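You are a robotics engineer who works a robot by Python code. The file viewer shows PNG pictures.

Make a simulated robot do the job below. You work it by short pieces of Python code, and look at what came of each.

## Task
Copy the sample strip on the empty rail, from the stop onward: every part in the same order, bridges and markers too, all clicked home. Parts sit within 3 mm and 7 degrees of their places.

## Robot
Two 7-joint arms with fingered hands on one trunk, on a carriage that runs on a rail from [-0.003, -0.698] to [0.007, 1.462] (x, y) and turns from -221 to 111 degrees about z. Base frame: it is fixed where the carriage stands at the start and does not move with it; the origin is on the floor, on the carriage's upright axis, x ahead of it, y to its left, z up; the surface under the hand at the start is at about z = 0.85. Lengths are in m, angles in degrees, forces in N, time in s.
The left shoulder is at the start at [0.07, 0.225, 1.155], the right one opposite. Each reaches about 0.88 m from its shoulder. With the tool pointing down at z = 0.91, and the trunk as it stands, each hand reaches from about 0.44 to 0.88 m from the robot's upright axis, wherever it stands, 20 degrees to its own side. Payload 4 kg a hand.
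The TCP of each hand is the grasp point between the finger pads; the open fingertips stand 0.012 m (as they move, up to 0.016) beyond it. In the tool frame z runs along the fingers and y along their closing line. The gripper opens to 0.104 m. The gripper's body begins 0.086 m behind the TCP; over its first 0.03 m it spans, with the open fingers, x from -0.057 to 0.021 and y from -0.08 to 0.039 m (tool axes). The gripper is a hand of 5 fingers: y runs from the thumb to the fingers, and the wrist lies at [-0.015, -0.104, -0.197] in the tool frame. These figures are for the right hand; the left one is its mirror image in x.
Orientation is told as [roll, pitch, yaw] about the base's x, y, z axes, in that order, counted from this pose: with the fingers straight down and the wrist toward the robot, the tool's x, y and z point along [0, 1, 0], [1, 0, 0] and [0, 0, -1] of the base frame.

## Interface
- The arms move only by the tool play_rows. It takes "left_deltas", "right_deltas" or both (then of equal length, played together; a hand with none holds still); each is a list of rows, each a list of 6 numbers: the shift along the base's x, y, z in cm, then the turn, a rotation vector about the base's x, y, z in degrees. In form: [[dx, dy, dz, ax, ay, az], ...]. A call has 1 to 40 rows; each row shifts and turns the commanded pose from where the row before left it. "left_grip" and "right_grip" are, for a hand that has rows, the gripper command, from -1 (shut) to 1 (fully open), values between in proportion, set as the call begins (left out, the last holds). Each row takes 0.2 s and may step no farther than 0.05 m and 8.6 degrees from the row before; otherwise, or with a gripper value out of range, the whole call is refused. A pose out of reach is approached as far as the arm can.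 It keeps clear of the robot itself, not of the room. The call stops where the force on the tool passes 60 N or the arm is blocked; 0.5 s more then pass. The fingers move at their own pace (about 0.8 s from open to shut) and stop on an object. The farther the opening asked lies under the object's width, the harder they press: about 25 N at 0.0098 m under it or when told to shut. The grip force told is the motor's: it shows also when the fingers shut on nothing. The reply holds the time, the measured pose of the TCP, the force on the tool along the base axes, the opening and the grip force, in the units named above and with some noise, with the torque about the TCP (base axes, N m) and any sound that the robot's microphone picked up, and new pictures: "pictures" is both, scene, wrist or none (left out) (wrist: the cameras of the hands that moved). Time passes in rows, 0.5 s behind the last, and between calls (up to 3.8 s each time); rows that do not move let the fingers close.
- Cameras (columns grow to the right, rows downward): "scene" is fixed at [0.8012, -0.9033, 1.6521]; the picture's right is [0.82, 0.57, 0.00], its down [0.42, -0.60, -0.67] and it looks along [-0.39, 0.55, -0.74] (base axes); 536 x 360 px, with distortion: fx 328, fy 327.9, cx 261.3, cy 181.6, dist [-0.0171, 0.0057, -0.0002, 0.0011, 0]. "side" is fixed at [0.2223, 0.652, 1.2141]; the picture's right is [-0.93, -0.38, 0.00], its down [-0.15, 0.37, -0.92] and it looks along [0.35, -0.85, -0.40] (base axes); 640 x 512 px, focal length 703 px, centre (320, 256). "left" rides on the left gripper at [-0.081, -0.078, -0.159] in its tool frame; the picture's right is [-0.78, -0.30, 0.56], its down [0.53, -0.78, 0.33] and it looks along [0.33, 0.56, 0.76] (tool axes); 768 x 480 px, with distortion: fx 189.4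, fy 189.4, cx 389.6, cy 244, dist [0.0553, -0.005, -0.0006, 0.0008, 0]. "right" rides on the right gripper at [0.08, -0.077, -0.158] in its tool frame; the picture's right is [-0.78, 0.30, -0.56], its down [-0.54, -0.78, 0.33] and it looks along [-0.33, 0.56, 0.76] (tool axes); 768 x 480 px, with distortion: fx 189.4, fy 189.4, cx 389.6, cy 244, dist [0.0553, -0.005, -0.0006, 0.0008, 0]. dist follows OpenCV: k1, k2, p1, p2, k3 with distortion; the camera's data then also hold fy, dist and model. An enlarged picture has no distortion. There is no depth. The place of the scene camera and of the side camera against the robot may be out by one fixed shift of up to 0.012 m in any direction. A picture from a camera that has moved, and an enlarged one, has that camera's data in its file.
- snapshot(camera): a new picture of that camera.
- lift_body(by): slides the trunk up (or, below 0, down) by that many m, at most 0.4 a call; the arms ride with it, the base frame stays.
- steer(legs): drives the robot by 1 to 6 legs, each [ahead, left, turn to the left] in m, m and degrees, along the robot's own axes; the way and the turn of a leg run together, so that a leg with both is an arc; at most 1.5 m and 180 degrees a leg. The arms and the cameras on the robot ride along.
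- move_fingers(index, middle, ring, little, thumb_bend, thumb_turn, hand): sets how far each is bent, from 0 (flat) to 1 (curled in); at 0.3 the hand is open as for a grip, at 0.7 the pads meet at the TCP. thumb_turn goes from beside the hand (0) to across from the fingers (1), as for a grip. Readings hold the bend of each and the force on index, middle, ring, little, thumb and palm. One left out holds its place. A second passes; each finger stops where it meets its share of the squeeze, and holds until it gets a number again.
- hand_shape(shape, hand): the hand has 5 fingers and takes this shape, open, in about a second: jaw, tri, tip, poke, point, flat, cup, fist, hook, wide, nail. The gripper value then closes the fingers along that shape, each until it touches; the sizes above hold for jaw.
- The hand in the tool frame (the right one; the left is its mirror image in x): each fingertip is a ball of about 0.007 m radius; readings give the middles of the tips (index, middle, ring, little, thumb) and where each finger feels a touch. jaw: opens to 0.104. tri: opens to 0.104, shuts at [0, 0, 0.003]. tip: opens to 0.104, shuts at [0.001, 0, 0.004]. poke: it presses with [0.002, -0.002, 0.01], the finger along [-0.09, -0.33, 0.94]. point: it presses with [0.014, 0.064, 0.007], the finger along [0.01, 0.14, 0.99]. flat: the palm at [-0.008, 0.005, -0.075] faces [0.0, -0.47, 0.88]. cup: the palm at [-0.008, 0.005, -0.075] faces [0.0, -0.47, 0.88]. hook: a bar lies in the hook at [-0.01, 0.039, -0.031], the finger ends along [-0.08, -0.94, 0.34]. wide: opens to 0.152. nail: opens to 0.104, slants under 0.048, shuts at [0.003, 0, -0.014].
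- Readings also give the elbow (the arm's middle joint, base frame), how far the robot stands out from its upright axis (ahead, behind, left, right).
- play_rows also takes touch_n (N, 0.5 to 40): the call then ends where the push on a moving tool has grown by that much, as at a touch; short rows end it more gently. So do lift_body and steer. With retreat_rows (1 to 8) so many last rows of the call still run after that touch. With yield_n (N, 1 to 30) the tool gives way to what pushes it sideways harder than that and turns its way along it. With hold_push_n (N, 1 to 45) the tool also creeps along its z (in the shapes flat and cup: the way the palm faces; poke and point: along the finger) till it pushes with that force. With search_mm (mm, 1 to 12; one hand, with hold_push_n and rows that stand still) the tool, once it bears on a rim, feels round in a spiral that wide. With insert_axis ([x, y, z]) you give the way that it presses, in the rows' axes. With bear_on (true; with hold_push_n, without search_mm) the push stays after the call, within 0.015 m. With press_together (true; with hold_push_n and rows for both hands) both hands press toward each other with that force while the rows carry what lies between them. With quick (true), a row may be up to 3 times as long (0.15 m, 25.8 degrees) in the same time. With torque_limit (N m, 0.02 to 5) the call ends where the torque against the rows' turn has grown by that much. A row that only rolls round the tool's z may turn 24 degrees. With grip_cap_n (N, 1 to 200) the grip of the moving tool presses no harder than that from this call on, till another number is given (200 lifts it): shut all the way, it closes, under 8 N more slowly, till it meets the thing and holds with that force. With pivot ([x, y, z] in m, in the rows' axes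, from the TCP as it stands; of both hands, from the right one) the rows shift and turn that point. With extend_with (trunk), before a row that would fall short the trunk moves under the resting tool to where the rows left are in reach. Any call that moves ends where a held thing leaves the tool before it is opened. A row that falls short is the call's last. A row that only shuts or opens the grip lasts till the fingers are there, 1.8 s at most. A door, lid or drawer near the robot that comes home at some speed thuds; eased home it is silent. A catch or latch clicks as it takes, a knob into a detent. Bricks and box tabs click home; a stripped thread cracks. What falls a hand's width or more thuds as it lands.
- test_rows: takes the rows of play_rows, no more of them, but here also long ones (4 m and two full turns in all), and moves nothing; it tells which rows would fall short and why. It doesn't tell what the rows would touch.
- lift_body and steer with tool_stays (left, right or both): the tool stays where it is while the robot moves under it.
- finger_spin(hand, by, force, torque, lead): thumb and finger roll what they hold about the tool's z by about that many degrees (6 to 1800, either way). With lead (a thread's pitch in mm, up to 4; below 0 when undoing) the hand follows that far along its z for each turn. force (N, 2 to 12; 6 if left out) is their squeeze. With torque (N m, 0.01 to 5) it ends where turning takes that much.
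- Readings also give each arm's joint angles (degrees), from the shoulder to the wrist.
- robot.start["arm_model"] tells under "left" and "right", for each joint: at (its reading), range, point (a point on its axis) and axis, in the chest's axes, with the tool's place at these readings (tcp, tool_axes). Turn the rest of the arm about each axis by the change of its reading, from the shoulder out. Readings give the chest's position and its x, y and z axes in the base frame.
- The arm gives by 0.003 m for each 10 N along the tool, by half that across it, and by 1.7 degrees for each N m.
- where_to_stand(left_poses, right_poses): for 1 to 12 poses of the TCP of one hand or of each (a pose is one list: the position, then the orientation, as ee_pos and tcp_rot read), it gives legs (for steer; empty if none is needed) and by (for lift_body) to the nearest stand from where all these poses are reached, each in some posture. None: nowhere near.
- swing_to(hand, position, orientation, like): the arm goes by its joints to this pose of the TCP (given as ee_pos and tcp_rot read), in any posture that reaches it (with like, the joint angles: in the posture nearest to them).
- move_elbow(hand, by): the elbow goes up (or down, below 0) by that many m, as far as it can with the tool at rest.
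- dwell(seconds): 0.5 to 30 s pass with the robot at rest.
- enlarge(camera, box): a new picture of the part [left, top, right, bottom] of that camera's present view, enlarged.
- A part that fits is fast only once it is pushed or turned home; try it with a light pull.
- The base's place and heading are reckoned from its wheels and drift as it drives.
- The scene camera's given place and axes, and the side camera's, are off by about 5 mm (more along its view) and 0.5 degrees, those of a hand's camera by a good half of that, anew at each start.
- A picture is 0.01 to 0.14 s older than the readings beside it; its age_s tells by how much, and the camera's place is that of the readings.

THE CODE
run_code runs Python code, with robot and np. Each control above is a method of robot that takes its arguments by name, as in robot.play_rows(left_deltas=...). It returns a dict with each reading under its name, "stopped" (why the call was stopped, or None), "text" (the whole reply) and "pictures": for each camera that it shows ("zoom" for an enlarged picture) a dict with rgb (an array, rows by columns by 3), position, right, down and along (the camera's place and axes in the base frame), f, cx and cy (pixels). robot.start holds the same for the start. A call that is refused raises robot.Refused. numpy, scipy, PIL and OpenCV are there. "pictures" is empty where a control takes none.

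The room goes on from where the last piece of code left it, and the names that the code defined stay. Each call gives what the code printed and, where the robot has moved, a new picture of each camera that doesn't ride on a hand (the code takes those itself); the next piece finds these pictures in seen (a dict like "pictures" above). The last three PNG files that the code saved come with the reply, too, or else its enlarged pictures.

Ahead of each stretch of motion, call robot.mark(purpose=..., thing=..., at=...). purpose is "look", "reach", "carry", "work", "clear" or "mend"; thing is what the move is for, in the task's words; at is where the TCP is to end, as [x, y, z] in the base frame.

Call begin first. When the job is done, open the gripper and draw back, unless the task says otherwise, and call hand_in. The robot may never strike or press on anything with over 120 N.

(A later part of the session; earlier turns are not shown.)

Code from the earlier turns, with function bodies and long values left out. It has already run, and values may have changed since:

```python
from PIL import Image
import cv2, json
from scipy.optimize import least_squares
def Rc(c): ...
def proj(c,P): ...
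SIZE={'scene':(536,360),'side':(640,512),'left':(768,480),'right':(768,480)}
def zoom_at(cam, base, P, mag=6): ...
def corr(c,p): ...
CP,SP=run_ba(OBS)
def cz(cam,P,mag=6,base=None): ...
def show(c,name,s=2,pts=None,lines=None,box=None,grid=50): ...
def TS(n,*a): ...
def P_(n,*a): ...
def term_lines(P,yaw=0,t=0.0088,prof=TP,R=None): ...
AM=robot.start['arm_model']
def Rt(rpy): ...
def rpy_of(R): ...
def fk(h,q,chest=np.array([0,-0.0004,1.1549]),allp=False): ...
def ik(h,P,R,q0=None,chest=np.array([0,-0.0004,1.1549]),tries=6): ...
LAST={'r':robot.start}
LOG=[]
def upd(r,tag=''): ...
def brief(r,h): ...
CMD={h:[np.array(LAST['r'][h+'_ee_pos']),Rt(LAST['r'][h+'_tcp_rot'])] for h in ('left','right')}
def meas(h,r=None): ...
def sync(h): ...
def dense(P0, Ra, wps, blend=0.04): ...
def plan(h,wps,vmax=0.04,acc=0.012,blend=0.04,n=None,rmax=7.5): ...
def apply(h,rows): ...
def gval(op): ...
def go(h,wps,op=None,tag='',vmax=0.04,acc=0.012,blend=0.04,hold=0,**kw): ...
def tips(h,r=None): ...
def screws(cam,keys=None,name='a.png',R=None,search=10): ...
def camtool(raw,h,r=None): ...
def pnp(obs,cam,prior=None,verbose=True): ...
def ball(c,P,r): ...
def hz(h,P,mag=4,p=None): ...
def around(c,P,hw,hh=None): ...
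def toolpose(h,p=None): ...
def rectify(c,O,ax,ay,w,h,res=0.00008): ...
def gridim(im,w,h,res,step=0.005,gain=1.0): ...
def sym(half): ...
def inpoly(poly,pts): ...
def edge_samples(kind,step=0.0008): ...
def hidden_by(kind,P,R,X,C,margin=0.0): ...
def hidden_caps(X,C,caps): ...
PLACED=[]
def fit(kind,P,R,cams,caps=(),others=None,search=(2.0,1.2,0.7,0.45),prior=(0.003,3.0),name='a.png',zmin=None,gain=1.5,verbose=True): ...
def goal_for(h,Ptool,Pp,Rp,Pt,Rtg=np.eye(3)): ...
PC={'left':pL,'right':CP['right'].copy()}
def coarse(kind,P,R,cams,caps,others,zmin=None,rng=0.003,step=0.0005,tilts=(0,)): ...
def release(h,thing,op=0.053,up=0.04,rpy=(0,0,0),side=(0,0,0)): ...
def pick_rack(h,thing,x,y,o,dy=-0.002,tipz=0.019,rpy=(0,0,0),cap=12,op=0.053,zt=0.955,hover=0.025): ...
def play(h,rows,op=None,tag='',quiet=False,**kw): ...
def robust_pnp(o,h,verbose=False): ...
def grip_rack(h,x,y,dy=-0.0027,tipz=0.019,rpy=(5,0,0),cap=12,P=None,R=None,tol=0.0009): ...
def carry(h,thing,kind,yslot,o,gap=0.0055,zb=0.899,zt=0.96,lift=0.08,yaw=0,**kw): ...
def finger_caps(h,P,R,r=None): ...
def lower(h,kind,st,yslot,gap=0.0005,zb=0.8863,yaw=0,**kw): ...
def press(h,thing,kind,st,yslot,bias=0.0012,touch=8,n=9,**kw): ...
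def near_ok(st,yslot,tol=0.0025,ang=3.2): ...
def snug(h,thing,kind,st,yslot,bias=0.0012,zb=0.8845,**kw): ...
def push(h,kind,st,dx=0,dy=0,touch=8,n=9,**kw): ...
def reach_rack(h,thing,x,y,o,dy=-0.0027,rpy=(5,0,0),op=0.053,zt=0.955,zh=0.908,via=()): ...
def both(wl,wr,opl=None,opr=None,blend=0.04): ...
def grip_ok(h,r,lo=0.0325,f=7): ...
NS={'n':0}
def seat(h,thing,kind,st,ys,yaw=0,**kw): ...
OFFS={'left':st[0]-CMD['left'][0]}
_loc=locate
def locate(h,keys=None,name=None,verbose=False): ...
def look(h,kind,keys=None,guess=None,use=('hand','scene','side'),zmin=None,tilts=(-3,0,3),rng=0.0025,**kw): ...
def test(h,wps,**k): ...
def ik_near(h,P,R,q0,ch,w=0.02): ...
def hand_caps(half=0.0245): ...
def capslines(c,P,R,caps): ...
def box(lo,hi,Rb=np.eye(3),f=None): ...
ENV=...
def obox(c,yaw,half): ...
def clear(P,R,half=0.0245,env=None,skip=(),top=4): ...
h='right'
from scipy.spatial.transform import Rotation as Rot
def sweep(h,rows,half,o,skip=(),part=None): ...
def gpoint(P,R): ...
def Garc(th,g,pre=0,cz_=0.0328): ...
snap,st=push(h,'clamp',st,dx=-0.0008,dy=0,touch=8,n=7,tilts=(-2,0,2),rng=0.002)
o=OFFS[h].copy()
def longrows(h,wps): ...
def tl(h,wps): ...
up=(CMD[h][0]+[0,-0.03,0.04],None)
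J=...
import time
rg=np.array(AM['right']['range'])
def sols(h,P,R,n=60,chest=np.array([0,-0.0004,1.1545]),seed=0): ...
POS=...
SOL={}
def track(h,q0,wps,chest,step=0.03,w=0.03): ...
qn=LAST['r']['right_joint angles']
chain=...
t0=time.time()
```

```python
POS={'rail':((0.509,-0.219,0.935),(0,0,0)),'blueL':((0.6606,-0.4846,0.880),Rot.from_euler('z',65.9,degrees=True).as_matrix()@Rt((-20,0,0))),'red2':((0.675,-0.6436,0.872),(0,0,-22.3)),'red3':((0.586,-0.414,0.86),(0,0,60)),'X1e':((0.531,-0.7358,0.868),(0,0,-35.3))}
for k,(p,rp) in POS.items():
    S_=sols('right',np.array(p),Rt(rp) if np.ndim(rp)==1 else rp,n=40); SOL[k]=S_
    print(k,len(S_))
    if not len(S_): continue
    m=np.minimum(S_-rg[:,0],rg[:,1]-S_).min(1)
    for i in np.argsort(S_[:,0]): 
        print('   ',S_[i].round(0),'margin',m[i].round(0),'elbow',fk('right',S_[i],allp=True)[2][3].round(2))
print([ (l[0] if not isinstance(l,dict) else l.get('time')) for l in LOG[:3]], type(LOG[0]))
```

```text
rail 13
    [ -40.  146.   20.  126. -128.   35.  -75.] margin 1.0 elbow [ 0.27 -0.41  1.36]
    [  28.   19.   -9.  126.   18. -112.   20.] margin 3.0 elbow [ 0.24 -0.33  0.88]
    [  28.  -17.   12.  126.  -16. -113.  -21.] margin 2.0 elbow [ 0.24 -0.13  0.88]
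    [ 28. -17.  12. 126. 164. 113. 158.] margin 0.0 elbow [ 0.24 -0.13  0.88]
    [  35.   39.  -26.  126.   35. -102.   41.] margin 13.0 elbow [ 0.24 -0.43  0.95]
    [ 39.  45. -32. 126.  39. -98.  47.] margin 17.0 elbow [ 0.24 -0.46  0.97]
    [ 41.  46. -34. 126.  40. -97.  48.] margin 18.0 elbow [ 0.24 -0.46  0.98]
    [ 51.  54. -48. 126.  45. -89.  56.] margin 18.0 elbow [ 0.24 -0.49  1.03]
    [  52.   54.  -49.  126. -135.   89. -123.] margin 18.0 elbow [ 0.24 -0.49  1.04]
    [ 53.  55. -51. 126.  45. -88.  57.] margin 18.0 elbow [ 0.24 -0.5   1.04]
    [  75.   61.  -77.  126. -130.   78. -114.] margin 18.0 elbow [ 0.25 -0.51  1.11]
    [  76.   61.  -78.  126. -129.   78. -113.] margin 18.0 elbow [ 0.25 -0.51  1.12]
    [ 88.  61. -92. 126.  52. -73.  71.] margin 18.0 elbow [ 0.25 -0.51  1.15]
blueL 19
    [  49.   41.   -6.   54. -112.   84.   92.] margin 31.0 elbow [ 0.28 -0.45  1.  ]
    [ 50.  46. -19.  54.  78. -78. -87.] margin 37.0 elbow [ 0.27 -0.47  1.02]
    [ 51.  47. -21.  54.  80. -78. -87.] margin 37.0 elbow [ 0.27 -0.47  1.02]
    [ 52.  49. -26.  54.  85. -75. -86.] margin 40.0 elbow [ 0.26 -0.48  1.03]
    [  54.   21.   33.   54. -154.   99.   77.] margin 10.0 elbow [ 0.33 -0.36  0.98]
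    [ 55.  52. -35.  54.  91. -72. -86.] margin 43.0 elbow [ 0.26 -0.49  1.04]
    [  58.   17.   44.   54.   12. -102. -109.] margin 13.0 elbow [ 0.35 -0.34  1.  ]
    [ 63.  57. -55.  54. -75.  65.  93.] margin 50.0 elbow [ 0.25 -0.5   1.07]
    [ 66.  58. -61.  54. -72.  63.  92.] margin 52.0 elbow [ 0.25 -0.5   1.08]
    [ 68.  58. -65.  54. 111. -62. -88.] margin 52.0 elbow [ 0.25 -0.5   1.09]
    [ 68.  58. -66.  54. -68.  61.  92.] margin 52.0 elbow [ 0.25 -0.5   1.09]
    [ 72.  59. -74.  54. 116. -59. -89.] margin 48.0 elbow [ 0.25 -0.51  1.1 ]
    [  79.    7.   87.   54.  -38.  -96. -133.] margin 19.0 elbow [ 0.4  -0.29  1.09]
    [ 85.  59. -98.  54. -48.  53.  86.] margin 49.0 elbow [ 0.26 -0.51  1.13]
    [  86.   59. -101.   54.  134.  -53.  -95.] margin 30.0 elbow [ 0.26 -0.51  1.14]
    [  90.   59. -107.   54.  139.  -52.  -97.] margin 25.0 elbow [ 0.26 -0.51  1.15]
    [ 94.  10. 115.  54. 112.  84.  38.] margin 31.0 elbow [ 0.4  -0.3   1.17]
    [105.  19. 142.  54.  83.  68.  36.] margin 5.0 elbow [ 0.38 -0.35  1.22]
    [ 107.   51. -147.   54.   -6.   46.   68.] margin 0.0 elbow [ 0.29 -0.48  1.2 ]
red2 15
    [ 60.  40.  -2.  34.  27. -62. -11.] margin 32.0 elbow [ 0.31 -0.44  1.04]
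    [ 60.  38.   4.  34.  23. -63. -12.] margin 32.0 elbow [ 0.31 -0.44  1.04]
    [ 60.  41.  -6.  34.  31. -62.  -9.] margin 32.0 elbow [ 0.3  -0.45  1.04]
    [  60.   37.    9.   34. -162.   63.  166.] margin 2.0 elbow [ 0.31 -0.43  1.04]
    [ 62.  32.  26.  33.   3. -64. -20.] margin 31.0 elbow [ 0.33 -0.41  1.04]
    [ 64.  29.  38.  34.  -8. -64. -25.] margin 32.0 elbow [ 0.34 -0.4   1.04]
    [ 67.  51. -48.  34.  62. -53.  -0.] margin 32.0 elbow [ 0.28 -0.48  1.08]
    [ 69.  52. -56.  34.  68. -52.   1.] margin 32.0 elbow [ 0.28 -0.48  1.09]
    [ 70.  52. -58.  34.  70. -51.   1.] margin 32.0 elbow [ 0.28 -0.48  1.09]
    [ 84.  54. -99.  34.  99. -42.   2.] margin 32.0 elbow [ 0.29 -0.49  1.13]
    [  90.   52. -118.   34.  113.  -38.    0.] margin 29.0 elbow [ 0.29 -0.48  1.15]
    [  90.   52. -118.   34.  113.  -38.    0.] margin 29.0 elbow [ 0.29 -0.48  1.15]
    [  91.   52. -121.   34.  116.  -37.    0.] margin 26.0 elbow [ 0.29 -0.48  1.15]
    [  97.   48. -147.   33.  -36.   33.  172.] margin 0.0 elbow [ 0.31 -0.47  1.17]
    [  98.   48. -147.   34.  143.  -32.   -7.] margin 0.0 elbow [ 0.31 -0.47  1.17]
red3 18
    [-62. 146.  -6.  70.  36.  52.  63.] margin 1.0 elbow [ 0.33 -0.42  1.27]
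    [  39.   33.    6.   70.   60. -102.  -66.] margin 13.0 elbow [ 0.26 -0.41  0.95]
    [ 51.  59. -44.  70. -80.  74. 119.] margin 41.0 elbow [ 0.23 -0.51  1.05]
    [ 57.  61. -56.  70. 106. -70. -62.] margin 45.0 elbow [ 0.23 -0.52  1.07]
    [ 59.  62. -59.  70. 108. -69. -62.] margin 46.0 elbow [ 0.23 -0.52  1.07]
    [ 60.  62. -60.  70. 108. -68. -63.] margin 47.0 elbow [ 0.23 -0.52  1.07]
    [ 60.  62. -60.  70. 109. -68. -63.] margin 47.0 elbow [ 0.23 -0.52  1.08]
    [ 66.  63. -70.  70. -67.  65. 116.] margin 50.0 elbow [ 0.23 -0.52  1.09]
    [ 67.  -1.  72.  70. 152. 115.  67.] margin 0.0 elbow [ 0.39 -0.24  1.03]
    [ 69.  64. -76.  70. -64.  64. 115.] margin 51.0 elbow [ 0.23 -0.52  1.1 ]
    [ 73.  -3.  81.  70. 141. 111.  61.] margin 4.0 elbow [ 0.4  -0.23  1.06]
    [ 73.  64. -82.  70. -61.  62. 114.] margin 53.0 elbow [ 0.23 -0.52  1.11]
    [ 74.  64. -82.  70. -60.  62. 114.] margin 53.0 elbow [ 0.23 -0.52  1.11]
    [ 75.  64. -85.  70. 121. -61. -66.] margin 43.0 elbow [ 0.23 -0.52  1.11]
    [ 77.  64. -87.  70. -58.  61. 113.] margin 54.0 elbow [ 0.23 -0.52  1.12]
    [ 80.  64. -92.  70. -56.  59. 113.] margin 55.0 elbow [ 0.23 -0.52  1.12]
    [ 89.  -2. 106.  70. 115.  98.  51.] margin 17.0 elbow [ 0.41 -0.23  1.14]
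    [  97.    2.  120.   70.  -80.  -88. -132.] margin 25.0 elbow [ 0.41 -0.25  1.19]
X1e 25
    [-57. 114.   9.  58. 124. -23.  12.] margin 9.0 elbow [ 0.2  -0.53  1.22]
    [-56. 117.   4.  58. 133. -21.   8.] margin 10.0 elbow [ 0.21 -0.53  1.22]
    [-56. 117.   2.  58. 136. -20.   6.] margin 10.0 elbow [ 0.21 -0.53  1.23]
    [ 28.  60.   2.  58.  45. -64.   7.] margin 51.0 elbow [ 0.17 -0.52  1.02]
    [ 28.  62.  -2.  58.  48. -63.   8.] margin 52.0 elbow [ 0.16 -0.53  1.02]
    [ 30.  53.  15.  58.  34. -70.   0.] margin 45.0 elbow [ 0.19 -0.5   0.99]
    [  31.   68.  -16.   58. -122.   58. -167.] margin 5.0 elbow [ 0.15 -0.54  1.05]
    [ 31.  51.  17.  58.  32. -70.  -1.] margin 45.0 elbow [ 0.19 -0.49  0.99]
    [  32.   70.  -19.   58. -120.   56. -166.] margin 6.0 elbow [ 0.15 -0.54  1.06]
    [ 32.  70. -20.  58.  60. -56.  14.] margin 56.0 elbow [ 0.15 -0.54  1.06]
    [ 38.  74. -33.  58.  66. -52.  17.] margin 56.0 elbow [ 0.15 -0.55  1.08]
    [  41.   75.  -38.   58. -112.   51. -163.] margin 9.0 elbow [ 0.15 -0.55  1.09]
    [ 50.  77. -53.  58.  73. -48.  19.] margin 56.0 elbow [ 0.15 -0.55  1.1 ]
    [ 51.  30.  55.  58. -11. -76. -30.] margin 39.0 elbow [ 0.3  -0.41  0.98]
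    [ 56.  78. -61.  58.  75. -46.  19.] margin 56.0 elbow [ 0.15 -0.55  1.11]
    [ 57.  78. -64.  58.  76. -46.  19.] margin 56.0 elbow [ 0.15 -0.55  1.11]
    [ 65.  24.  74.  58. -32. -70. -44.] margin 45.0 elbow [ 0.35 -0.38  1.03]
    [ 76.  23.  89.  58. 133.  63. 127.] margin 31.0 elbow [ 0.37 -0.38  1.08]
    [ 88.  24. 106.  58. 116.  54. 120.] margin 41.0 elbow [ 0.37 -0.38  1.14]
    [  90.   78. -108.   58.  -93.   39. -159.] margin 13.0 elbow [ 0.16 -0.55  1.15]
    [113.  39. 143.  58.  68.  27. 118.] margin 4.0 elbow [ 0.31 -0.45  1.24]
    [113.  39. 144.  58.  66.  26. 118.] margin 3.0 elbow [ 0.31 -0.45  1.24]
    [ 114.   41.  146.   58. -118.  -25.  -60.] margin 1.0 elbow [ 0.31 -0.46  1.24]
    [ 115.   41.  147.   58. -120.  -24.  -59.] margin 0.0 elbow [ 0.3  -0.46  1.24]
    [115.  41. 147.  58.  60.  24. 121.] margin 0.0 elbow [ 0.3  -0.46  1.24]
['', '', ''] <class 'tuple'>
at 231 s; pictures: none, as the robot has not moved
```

```python
chs=np.array([0,-0.0004,1.1545])
Pa=np.array([0.53,-0.36,1.03]); 
for rpa in ((25,0,-10),(10,0,-20)):
    print(rpa,tl(h,[(CMD[h][0]+[0,-0.015,0.02],None),(Pa,rpa)]))
    qa=track('right',qn,[(fk('right',qn)[0]+[0,-0.015,0.02],fk('right',qn)[1]),(Pa,rpa)],chs)[-1][0]; print(qa)
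    Pb=np.array([0.64,-0.445,1.03]); Rb_=Rt((0,0,-60))
    for q0 in ([90,55,-90,80,60,-50,60],[110,55,-120,80,70,-40,60],[65,50,-55,80,50,-70,50]):
        qb,e=ik_near('right',Pb,Rb_,q0,chs); print(' qb',qb.round(0),round(e,2))
        pts=[fk('right',qa+(qb-qa)*s,chs) for s in np.linspace(0,1,7)]
        print('   ',[(p.round(2).tolist(),rpy_of(R_).round(0).tolist()) for p,R_ in pts[1:-1]])
res=track('right',qb,[((0.6537,-0.4418,0.876),(0,0,-65.7)),((0.509,-0.2753,0.93),(0,0,0)),(POS['blueL'][0],Rot.from_euler('z',65.9,degrees=True).as_matrix()@Rt((-12,0,0))),((0.509,-0.219,0.935),(-12,0,0)),POS['red2'],POS['rail'],POS['red3'],POS['X1e'],((0.509,-0.162,0.93),(0,0,0))],chs,step=0.06)
for x in res: print(x)
```

```text
(25, 0, -10) every row is in reach
[-23. 100.  25. 112.  93. -45.  47.]
 qb [101.  54. -94.  81.  58. -93.  84.] 0.01
    [([0.52, -0.43, 1.0], [26.0, 6.0, -24.0]), ([0.53, -0.46, 0.96], [27.0, 13.0, -34.0]), ([0.54, -0.45, 0.93], [24.0, 19.0, -40.0]), ([0.58, -0.43, 0.92], [17.0, 20.0, -45.0]), ([0.61, -0.42, 0.95], [7.0, 14.0, -52.0])]
 qb [ 120.   50. -125.   81.   73.  -80.   90.] 0.01
    [([0.52, -0.42, 0.99], [30.0, 8.0, -24.0]), ([0.53, -0.43, 0.94], [33.0, 18.0, -32.0]), ([0.55, -0.39, 0.9], [30.0, 26.0, -35.0]), ([0.58, -0.36, 0.9], [21.0, 27.0, -39.0]), ([0.62, -0.37, 0.93], [8.0, 18.0, -48.0])]
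 qb [  77.   50.  -56.   81.   39. -105.   74.] 0.01
    [([0.53, -0.44, 1.01], [23.0, 3.0, -23.0]), ([0.53, -0.49, 0.98], [22.0, 7.0, -34.0]), ([0.54, -0.5, 0.95], [18.0, 11.0, -42.0]), ([0.57, -0.49, 0.94], [13.0, 13.0, -48.0]), ([0.61, -0.47, 0.97], [6.0, 9.0, -54.0])]
(10, 0, -20) every row is in reach
[-26. 112.  27. 117.  77. -55.  71.]
 qb [101.  54. -94.  81.  58. -93.  84.] 0.01
    [([0.51, -0.47, 1.03], [13.0, 2.0, -39.0]), ([0.5, -0.52, 0.99], [16.0, 8.0, -50.0]), ([0.52, -0.52, 0.94], [16.0, 14.0, -56.0]), ([0.56, -0.48, 0.93], [13.0, 17.0, -57.0]), ([0.6, -0.45, 0.95], [7.0, 12.0, -57.0])]
 qb [ 120.   50. -125.   81.   73.  -80.   90.] 0.01
    [([0.51, -0.47, 1.01], [16.0, 5.0, -40.0]), ([0.5, -0.49, 0.95], [21.0, 15.0, -50.0]), ([0.53, -0.46, 0.91], [21.0, 23.0, -52.0]), ([0.57, -0.41, 0.89], [17.0, 25.0, -51.0]), ([0.61, -0.4, 0.93], [8.0, 17.0, -53.0])]
 qb [  77.   50.  -56.   81.   39. -105.   74.] 0.01
    [([0.52, -0.47, 1.04], [11.0, -2.0, -37.0]), ([0.51, -0.54, 1.01], [13.0, 1.0, -49.0]), ([0.52, -0.56, 0.98], [12.0, 5.0, -57.0]), ([0.55, -0.54, 0.96], [10.0, 8.0, -59.0]), ([0.6, -0.49, 0.97], [5.0, 7.0, -60.0])]
(array([ 64.,  47., -61.,  75.,  34., -93.,  87.]), np.float64(0.0), 14)
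(array([ 60.,  68., -61., 125.,  52., -75.,  56.]), np.float64(0.0), 19)
(array([ 67.,  50., -54.,  41., 102., -75., -88.]), np.float64(0.0), 26)
(array([ 60.,  50., -60., 126.,  39., -99.,  57.]), np.float64(0.0), 16)
(array([ 66.,  50., -47.,  34.,  62., -54.,  -0.]), np.float64(0.1), 22)
(array([ 55.,  56., -53., 126.,  46., -87.,  58.]), np.float64(0.0), 18)
(array([ 51.,  59., -45.,  70., 100., -74., -61.]), np.float64(0.0), 23)
(array([ 45.,  76., -46.,  58.,  71., -49.,  18.]), np.float64(0.0), 46)
(array([ 58.,  46., -58., 125.,  41., -94.,  64.]), np.float64(0.0), 18)
at 231 s; pictures: scene, side
```

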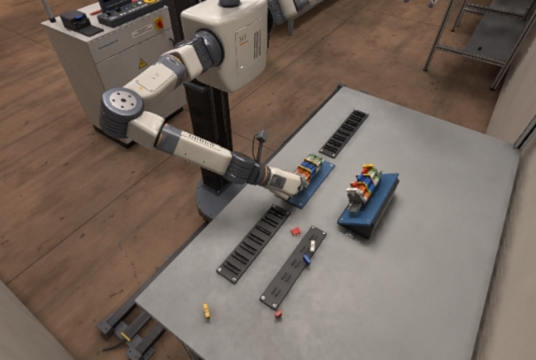

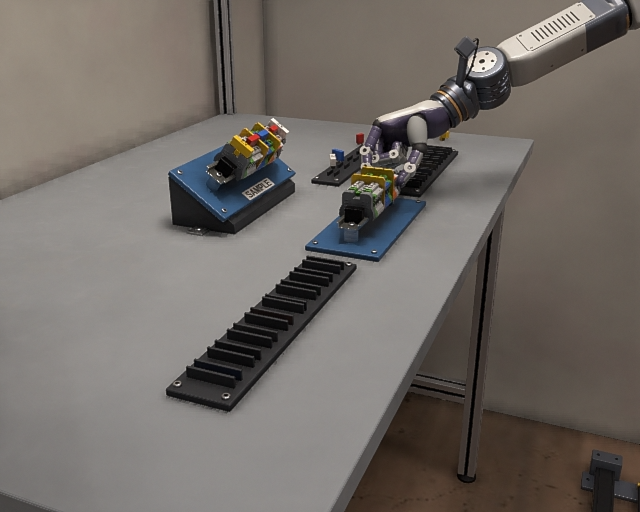

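```python
Pa=np.array([0.52,-0.37,1.04]); rpa=(15,0,-20)
w=[(CMD[h][0]+[0,-0.018,0.022],None),(Pa,rpa)]
rows=np.r_[np.zeros((1,6)),plan(h,w,vmax=0.04,blend=0.02)]
print(len(rows),robot.test_rows(right_deltas=rows.tolist())['text'].split('\n')[0])
robot.mark(purpose='clear',thing='end clamp 2',at=Pa.tolist())
r=play(h,rows,op=0.050)
qa=np.array(r['right_joint angles'])
Pb=np.array([0.625,-0.45,1.03]); rpb=(0,0,-50); Rb_=Rt(rpb)
for q0 in ([50,40,-25,85,25,-105,60],[60,45,-40,85,30,-105,60],[70,50,-55,85,35,-100,70]):
    qb,e=ik_near('right',Pb,Rb_,q0,chs); print(' qb',qb.round(0),round(e,2))
    pts=[fk('right',qa+(qb-qa)*s,chs) for s in np.linspace(0,1,9)]
    print('   ',[p.round(2).tolist() for p,R_ in pts[1:-1]])
```

```text
10 every row is in reach
t 235.1 stopped None | ee_pos=[0.5228, -0.3703, 1.0367] tcp_rot=[15.3, -0.2, -20.4] ft_force=[0.0, -1.4, -0.4] torque=[-0.01, -0.03, 0.0] opening=0.0501 gripper_force=0.0 finger forces=[0.0, 0.1, 0.1, 0.1, 0.0, 0.0] joint angles=[-10.5, 121.6, 3.2, 117.2, 85.1, -36.5, 71.1]
   > right joints allow a turn about the tool's z of: [150.0, -200.0]
   cmd [ 0.52 -0.37  1.04] [ 15.   0. -20.]
 qb [  60.   44.  -26.   87.   24. -109.   53.] 0.0
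    [[0.53, -0.44, 1.05], [0.53, -0.5, 1.05], [0.53, -0.54, 1.04], [0.54, -0.56, 1.02], [0.56, -0.56, 1.0], [0.58, -0.54, 1.0], [0.6, -0.5, 1.0]]
 qb [  64.   49.  -36.   87.   32. -106.   59.] 0.0
    [[0.53, -0.44, 1.05], [0.52, -0.5, 1.04], [0.52, -0.54, 1.03], [0.53, -0.55, 1.01], [0.55, -0.55, 1.0], [0.57, -0.53, 0.99], [0.6, -0.49, 1.0]]
 qb [  72.   55.  -51.   87.   41. -101.   65.] 0.0
    [[0.52, -0.44, 1.05], [0.52, -0.5, 1.04], [0.52, -0.53, 1.02], [0.53, -0.55, 1.0], [0.54, -0.54, 0.98], [0.57, -0.52, 0.98], [0.6, -0.49, 1.0]]
at 235 s; pictures: scene, side
```

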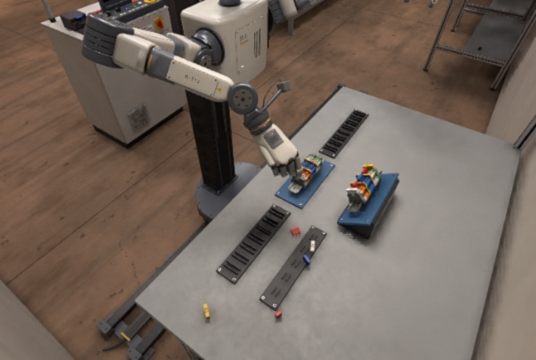

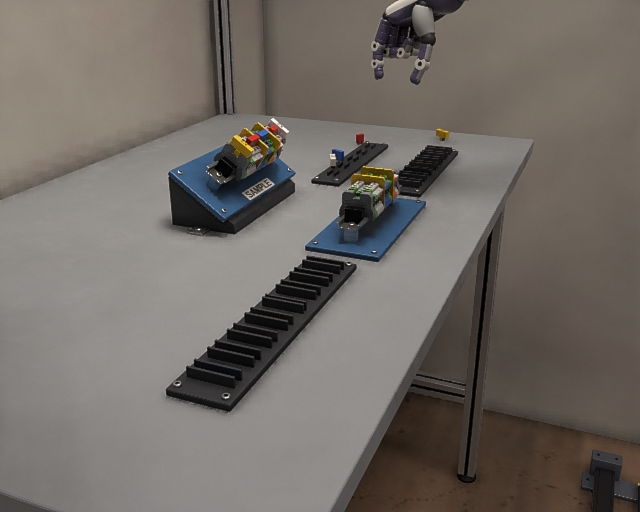

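```python
P,R=locate(h,verbose=True)
def Rz(a): return Rot.from_euler('z',a,degrees=True).as_matrix()
LP={'X2':('marker',np.array([0.6537,-0.4418,0.8572]),Rz(-65.7)),'blue':('br3',np.array([0.6606,-0.4846,0.8572]),Rz(-24.1)),'red2':('br2',np.array([0.675,-0.6436,0.8493]),Rz(67.7)),'X1':('marker',np.array([0.531,-0.7358,0.8493]),Rz(-35.3))}
u=np.array([-0.866,0.5,0]); lx=np.array([0.5,0.866,0]); Rr=np.c_[lx,np.cross(u,lx),u]
LP['red3']=('br3',np.array([0.586,-0.414,0.8531])-u*0.0117,Rr)
outs=[]
for k,(kind,P0_,R0_) in list(LP.items()):
    Q=P0_+R0_@[0,0,0.01]; cams=[cz('scene',Q),cz('side',Q)]
    try:
        c_=hz(h,Q,6,PC[h]); 
        if k in('X2','blue','red3'): cams.append(c_)
    except Exception as e: print(e)
    print(k); Pp,Rp=fit(kind,P0_,R0_,cams,[],others=[v for kk,v in LP.items() if kk!=k],search=(1.5,1.0,0.6,0.45),name='t.png',prior=(0.002,2.0))
    LP[k]=(kind,Pp,Rp); outs.append(np.array(Image.open('t.png')))
Image.fromarray(np.vstack(outs[:2])).save('a.png'); Image.fromarray(np.vstack([outs[2][:,:1040],outs[3][:,:1040]])).save('b.png'); Image.fromarray(outs[4]).save('c.png')
o=OFFS[h]
for k,(p,yw,ys_,y2) in J.items():
    p=np.array(p); w=[(p+[0,0,0.06],(0,0,yw)),(p,None),(p+[0,0,0.08],None),((0.509,ys_,0.97),(0,0,y2)),((0.509,ys_,0.93),None)]
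    print(k,tl(h,[(np.array(a)-o,b) for i,(a,b) in enumerate(w)])[:150])
```

```text
['B0', 'B1', 'B2', 'B3', 'L1', 'R0', 'R1', 'S0', 'S1', 'T1', 'U2', 'U1', 'U3'] [0.2 0.1 0.1 0.1 0.1 0.1 0.1 0.1 0.3 0.1 0.4 0.3 0.1]
tool [ 0.5236 -0.3685  1.0354] [ 15.43  -0.11 -20.46] off [ 3.6  1.5 -4.6] screws 13 err 0.4
X2
fit marker [ 0.6539 -0.4421  0.8574] [  0.   -0.7 -65.5] n [99, 103, 64] med 0.09 mm
blue
fit br3 [ 0.6606 -0.4845  0.8573] [ -0.2   0.1 -25.5] n [70, 67, 22] med 0.07 mm
red2
fit br2 [ 0.6752 -0.6438  0.8493] [-1.2 -0.2 68.9] n [80, 73] med 0.07 mm
X1
fit marker [ 0.5306 -0.7362  0.8493] [ -1.6   0.2 -36.3] n [90, 108] med 0.07 mm
red3
fit br3 [ 0.5959 -0.4201  0.8535] [-90.9   1.1  58.9] n [82, 39, 86] med 0.07 mm
blue right hand would fall short: row 1, 2, 3, 4 (row 1: joint 1, 5 at its end (1 is at the shoulder); short by 0.04 m and 17.0 degrees; another posture of
red2 right hand would fall short: row 1, 2, 3 (row 1: joint 1, 5 at its end (1 is at the shoulder); short by 0.011 m and 0.0 degrees; another posture of th
red3 right hand would fall short: row 2, 4 (row 2: joint 1, 5 at its end (1 is at the shoulder); short by 0.008 m and 0.0 degrees; another posture of the a
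X1e every row is in reach
X1t right hand would fall short: row 1, 2, 3, 4 (row 1: joint 1, 5 at its end (1 is at the shoulder); short by 0.094 m and 19.0 degrees; another posture o
X2t every row is in reach
X2e every row is in reach
at 235 s; pictures: scene, side, a.png, b.png, c.png
```

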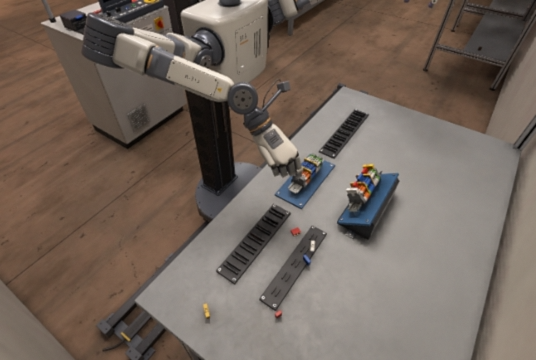

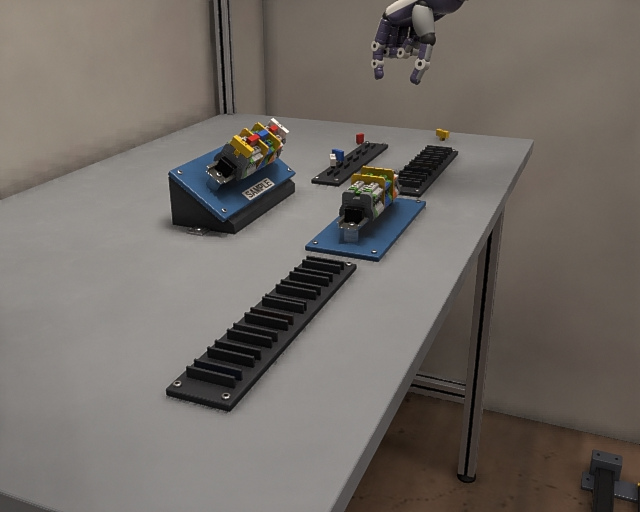

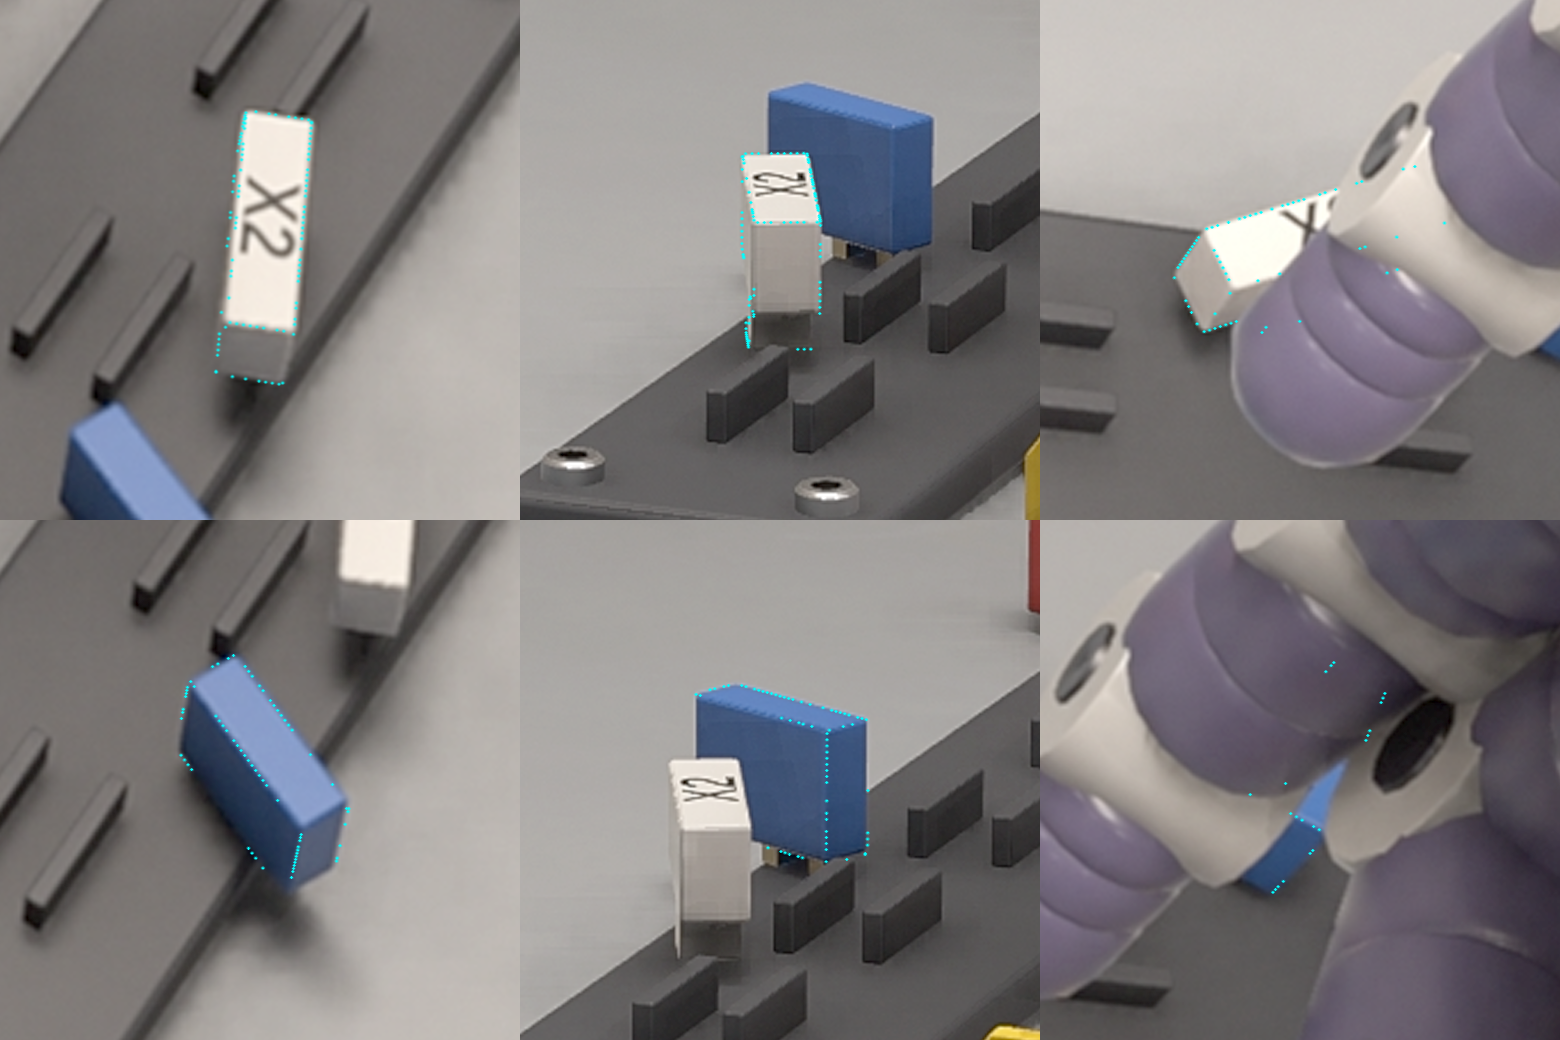

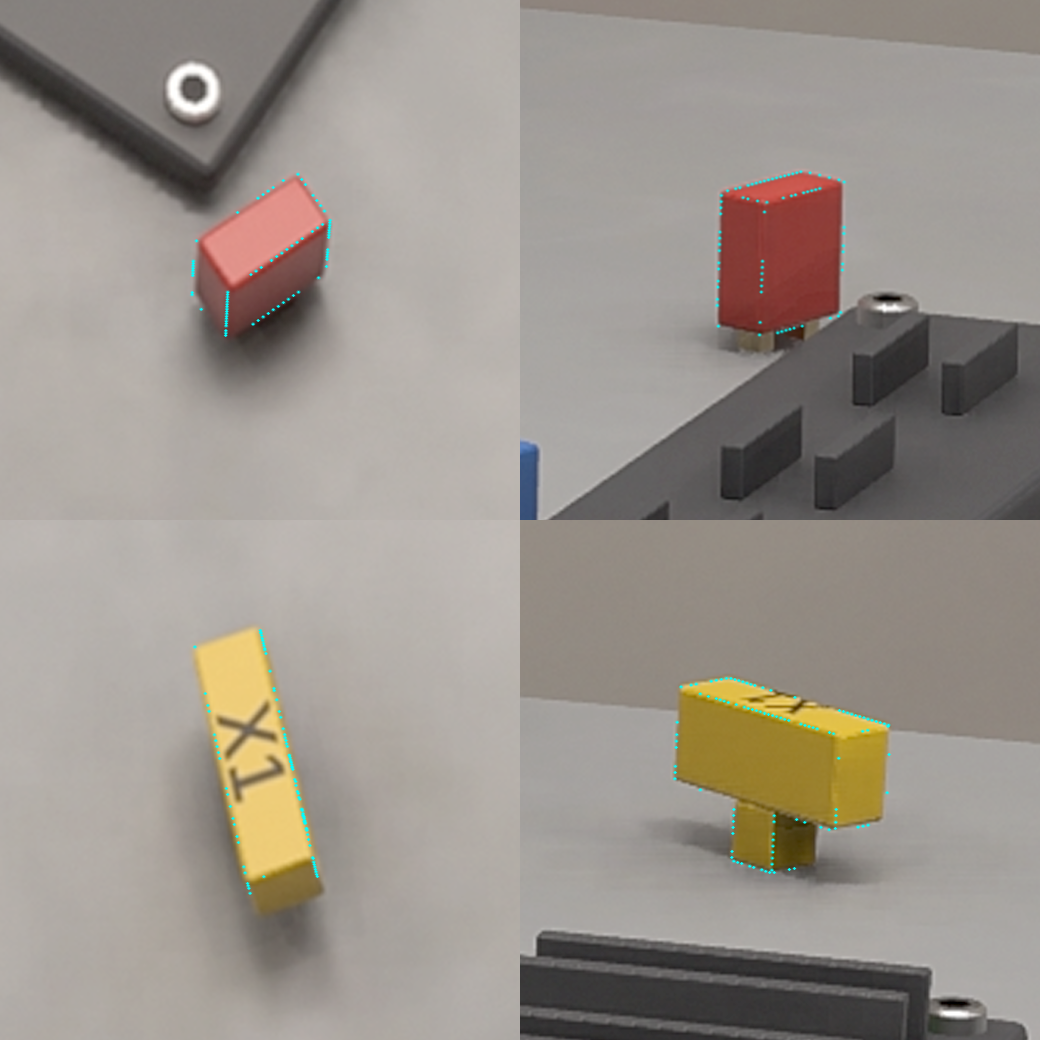

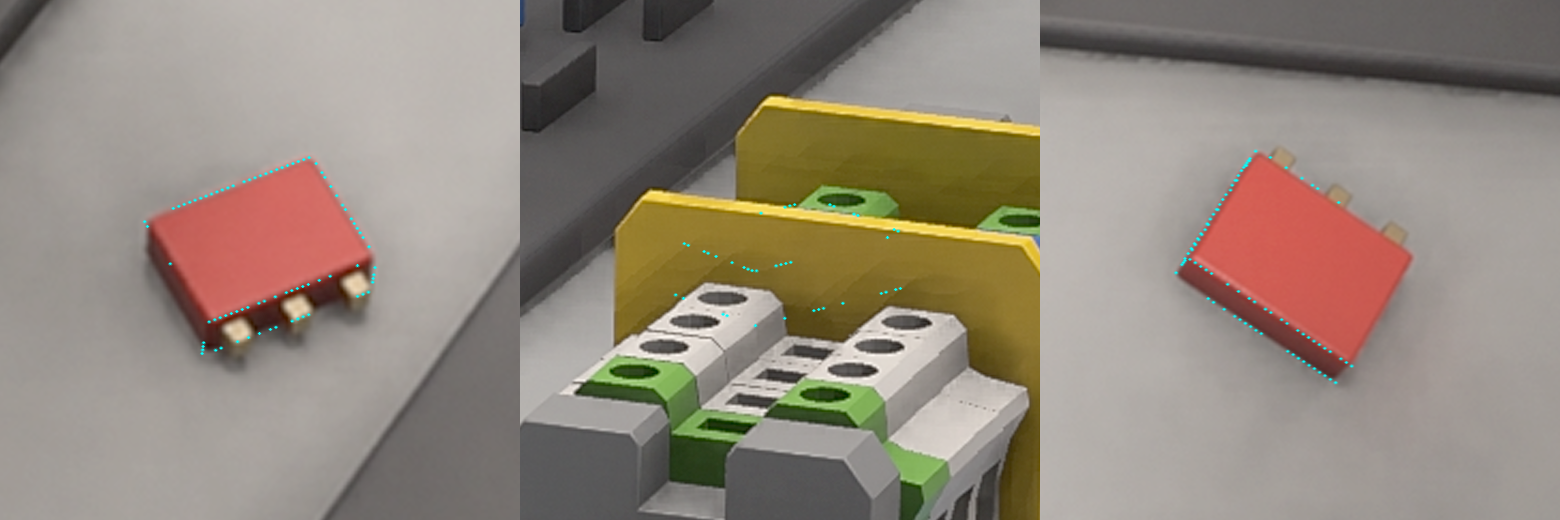

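```python
Pb=np.array([0.645,-0.445,0.975]); rpb=(0,0,-63); Rb_=Rt(rpb)
qb,e=ik_near('right',Pb,Rb_,[65,48,-48,80,30,-100,80],chs); print(' qb',qb.round(0),round(e,2))
pts=[fk('right',qa+(qb-qa)*s,chs) for s in np.linspace(0,1,11)]
print([(p.round(3).tolist(),rpy_of(R_).round(0).tolist(),clear(p,R_,0.032,top=1)[0]) for p,R_ in pts[1:]])
if min(p[2] for p,_ in pts)>0.93:
    robot.mark(purpose='reach',thing='marker X2',at=[0.654,-0.442,0.877])
    r=upd(robot.swing_to(hand='right',position=Pb.tolist(),orientation=list(rpb),like=qb.tolist()),'swing'); brief(r,h)
    CMD[h]=[Pb.copy(),Rb_.copy()]
    P,R=locate(h,verbose=True)
```

```text
qb [  67.   47.  -49.   80.   31. -104.   76.] 0.0
[([0.526, -0.437, 1.042], [15.0, -3.0, -29.0], (162.1, 'ttip', 'ribsR')), ([0.523, -0.492, 1.035], [16.0, -3.0, -37.0], (155.4, 'ttip', 'ribsR')), ([0.521, -0.532, 1.018], [16.0, -2.0, -44.0], (138.7, 'ttip', 'ribsR')), ([0.523, -0.556, 0.994], [16.0, -0.0, -50.0], (115.9, 'ttip', 'ribsR')), ([0.532, -0.565, 0.969], [15.0, 2.0, -54.0], (91.2, 'itip', 'ribsR')), ([0.547, -0.559, 0.947], [13.0, 4.0, -57.0], (71.4, 'ttip', 'ribsR')), ([0.569, -0.541, 0.934], [10.0, 5.0, -59.0], (61.9, 'ttip', 'ribsR')), ([0.594, -0.514, 0.933], [7.0, 5.0, -61.0], (60.2, 'itip', 'trayribs')), ([0.621, -0.481, 0.947], [3.0, 3.0, -62.0], (62.4, 'itip', 'blue')), ([0.645, -0.445, 0.975], [0.0, -0.0, -63.0], (86.5, 'itip', 'blue'))]
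t 238.2 stopped None | ee_pos=[0.6462, -0.4442, 0.976] tcp_rot=[-0.3, 0.1, -63.2] ft_force=[-0.2, -0.4, 0.8] torque=[0.02, -0.04, 0.02] opening=0.0501 gripper_force=0.1 finger forces=[0.0, 0.0, 0.0, 0.1, 0.1, 0.0] joint angles=[65.6, 45.9, -46.3, 79.7, 29.2, -104.6, 74.1]
FEW SCREWS ['S3', 'U1']
at 238 s; pictures: scene, side, 2218_zoom.png, 2219_zoom.png, 2220_zoom.png
```

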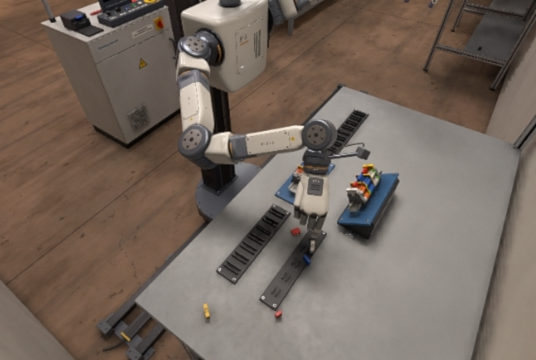

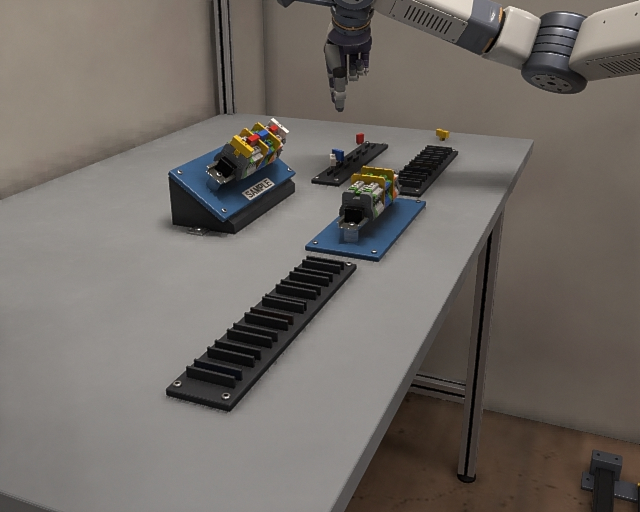

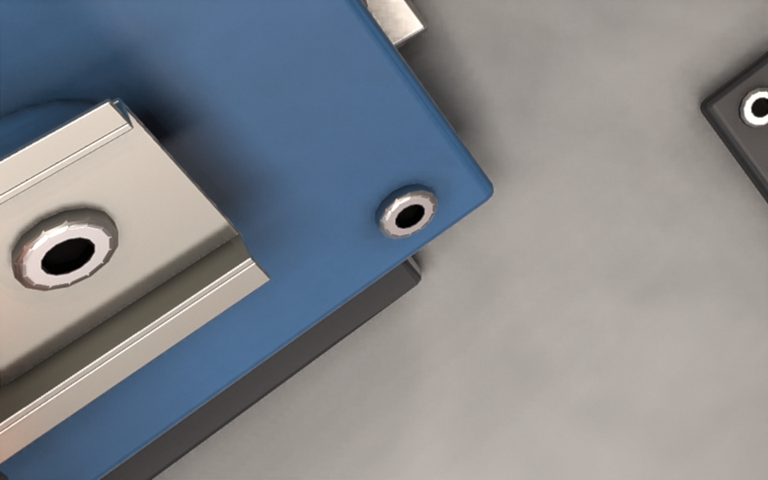

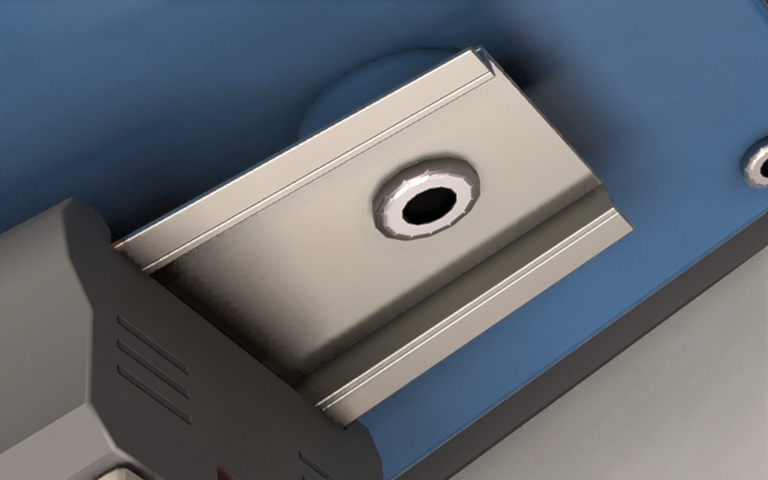

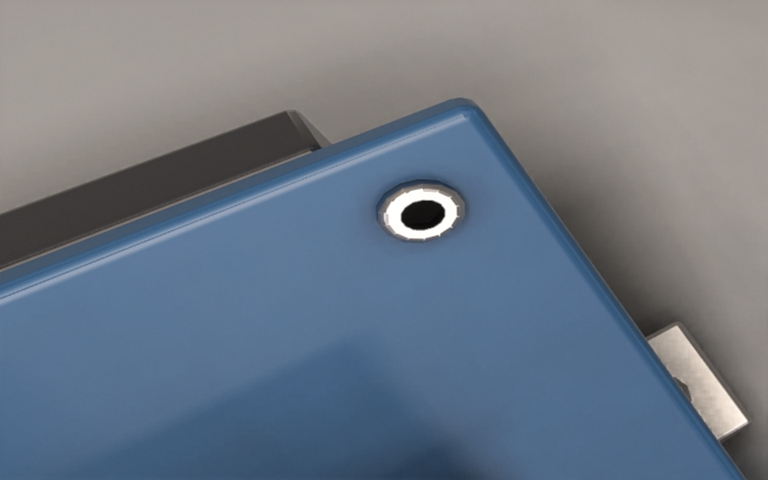

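```python
def coarse_loc(h,keys=None,rng=0.010,step=0.0007):
    raw=robot.snapshot(camera=h)['pictures'][h]; base=corr(raw,CP[h]); Rb=Rc(base); g=np.arange(-rng,rng+1e-9,step); D_=np.array(np.meshgrid(g,g,g)).reshape(3,-1).T; sc_=np.zeros(len(D_)); n=0
    for k in keys or SP:
        P=SP[k]; q=(P-base['position'])@Rb
        if q[2]<=0.02 or np.hypot(q[0],q[1])/q[2]>2.0 or np.linalg.norm(q)>0.42: continue
        uv=proj(base,P)[0]; W,H=SIZE[h]
        if not(10<uv[0]<W-10 and 10<uv[1]<H-10): continue
        c=corr(zoom_at(h,base,P),CP[h]); u0=proj(c,P)[0]
        rad=np.linalg.norm(proj(c,P+np.array([[0.0035,0,0],[0,0.0035,0]]))-u0,axis=1).mean()
        im=c['rgb'].astype(np.float32).mean(2); D=cv2.GaussianBlur(im,(0,0),max(rad*0.5,2))-cv2.GaussianBlur(im,(0,0),max(rad*0.22,1))
        u=proj(c,P-D_); ok=(u[:,0]>0)&(u[:,1]>0)&(u[:,0]<im.shape[1]-1)&(u[:,1]<im.shape[0]-1)
        v=np.zeros(len(u)); v[ok]=D[u[ok,1].round().astype(int),u[ok,0].round().astype(int)]; sc_+=np.tanh(np.maximum(v,0)/50); n+=1
    j=sc_.argmax(); print('coarse shift',(D_[j]*1000).round(1),'score %.1f of %d'%(sc_[j],n))
    if sc_[j]>1.6: CP[h]=np.r_[CP[h][:3]+Rc(raw).T@D_[j],CP[h][3:]]
    return sc_[j]
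def locate(h,keys=None,name=None,verbose=False):
    P,R=_loc(h,keys,name,verbose)
    if not NS['n']:
        keep=CP[h].copy()
        if coarse_loc(h,keys)>1.6: P,R=_loc(h,keys,name,verbose)
        if not NS['n']: CP[h]=keep; PC[h]=keep.copy(); P,R=toolpose(h,keep)
    if NS['n']: OFFS[h]=P-CMD[h][0]; CP[h]=np.r_[PC[h][:3],CP[h][3:]]
    return P,R
CP0={k:v.copy() for k,v in CP.items()}
P,R=locate(h,verbose=True); print(PC[h],CP0[h],P-meas(h)[0])
Q=LP['X2'][1]+[0,0,0.01]; c_=hz(h,Q,6,PC[h]); show(c_,'b.png',s=1.5)
```

```text
FEW SCREWS ['S3', 'U1']
coarse shift [ 0.5  5.4 -0.2] score 7.1 of 10
['B3', 'R0', 'R1', 'S0', 'S1', 'U1', 'U3'] [0.2 0.4 0.1 0.2 0.6 0.2 0.3]
tool [ 0.6461 -0.442   0.9736] [ -0.16  -0.03 -63.25] off [ 1.1  3.  -1.4] screws 7 err 0.6
[-0.005   0.0004 -0.0101 -0.0018 -0.0016  0.0046] [-0.0016 -0.0016 -0.0076  0.     -0.0002  0.0057] [-0.0001  0.0022 -0.0024]
at 238 s; pictures: b.png
```

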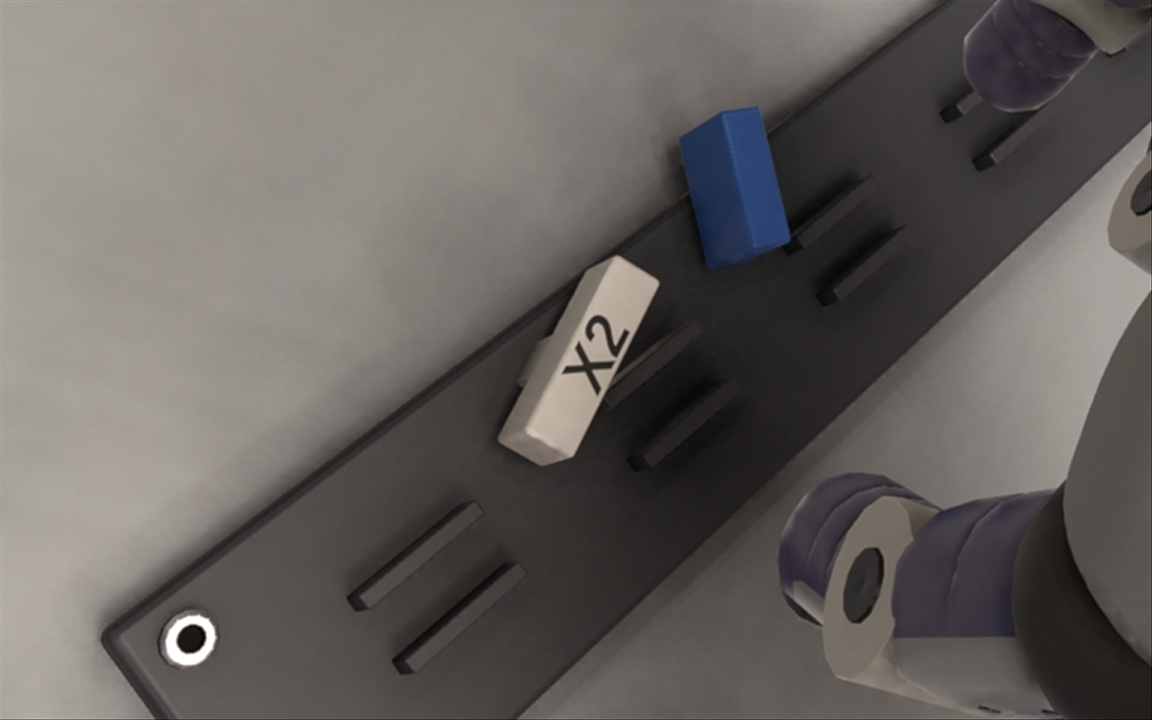

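```python
def refit(k,use=('hand','scene','side'),name='a.png',P=None,R=None,hand='right'):
    kind,P0_,R0_=LP[k]; Q=P0_+R0_@[0,0,0.01]
    cams=[hz(hand,Q,6,PC[hand]) if u=='hand' else cz(u,Q) for u in use]
    Pp,Rp=fit(kind,P0_,R0_,cams,finger_caps(hand,P,R) if P is not None else [],others=[v for kk,v in LP.items() if kk!=k]+PLACED,search=(1.0,0.7,0.5,0.4),name=name,prior=(0.0015,1.5))
    LP[k]=(kind,Pp,Rp); return Pp,Rp
def yaw_of(Rp): return np.degrees(np.arctan2(Rp[1,0],Rp[0,0]))
Pp,Rp=refit('X2',P=P,R=R,name='b.png')
TIPM=np.array([0.0003,-0.001,0.0035])
Rg=Rt((0,0,yaw_of(Rp))); Gt=np.r_[(Pp+Rp@[0,0,0.0165])[:2],0.8573+0.0165]; Pg=Gt-Rg@TIPM
print(Pg,clear(Pg,Rg,0.0275,skip=('X2',)))
o=OFFS[h]; hov=Pg+[0,0,0.021]
r=go(h,[(hov+[0,0,0.03]-o,Rg@R.T@CMD[h][1]),(hov-o,None)],op=0.041,vmax=0.03,acc=0.01,blend=0.02)
P,R=locate(h,verbose=True); print((P-Pg)*1000,r['right_fingertips'])
Pp,Rp=refit('X2',P=P,R=R)
```

```text
fit marker [ 0.6539 -0.4417  0.8577] [ -0.1   0.3 -65.7] n [60, 100, 131] med 0.07 mm
[ 0.6541 -0.4428  0.8773] [(3.2, 'ttip', 'trayribs'), (5.1, 'i3', 'blue'), (5.7, 'idip', 'blue'), (6.2, 'i2', 'blue')]
t 239.7 stopped None | ee_pos=[0.6518, -0.445, 0.8979] tcp_rot=[0.2, 0.2, -65.2] ft_force=[-0.4, -0.3, 1.0] torque=[-0.01, 0.0, -0.03] opening=0.0398 gripper_force=0.0 finger forces=[0.0, 0.0, 0.0, 0.0, 0.1, 0.1] joint angles=[58.6, 44.0, -46.7, 76.1, 26.0, -97.4, 79.0]
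   > right joints allow a turn about the tool's z of: [60.0, -140.0]
   cmd [ 0.6529 -0.4459  0.8997] [  0.2   0.  -65.4]
['R0', 'R1', 'S0', 'S1', 'U3'] [0.  0.1 0.2 0.4 0. ]
tool [ 0.6537 -0.443   0.8967] [  0.18   0.16 -65.2 ] off [ 0.7  2.9 -2.9] screws 5 err 0.4
[-0.3945 -0.1871 19.4459] [[0.0002, 0.0278, 0.0039], [-0.0099, -0.004, -0.047], [-0.0259, -0.007, -0.0551], [-0.0368, -0.0083, -0.062], [0.0005, -0.029, 0.0028]]
fit marker [ 0.6536 -0.4414  0.8577] [ -0.1   0.7 -65.4] n [80, 0, 109] med 0.07 mm
at 240 s; pictures: scene, side, b.png, a.png
```

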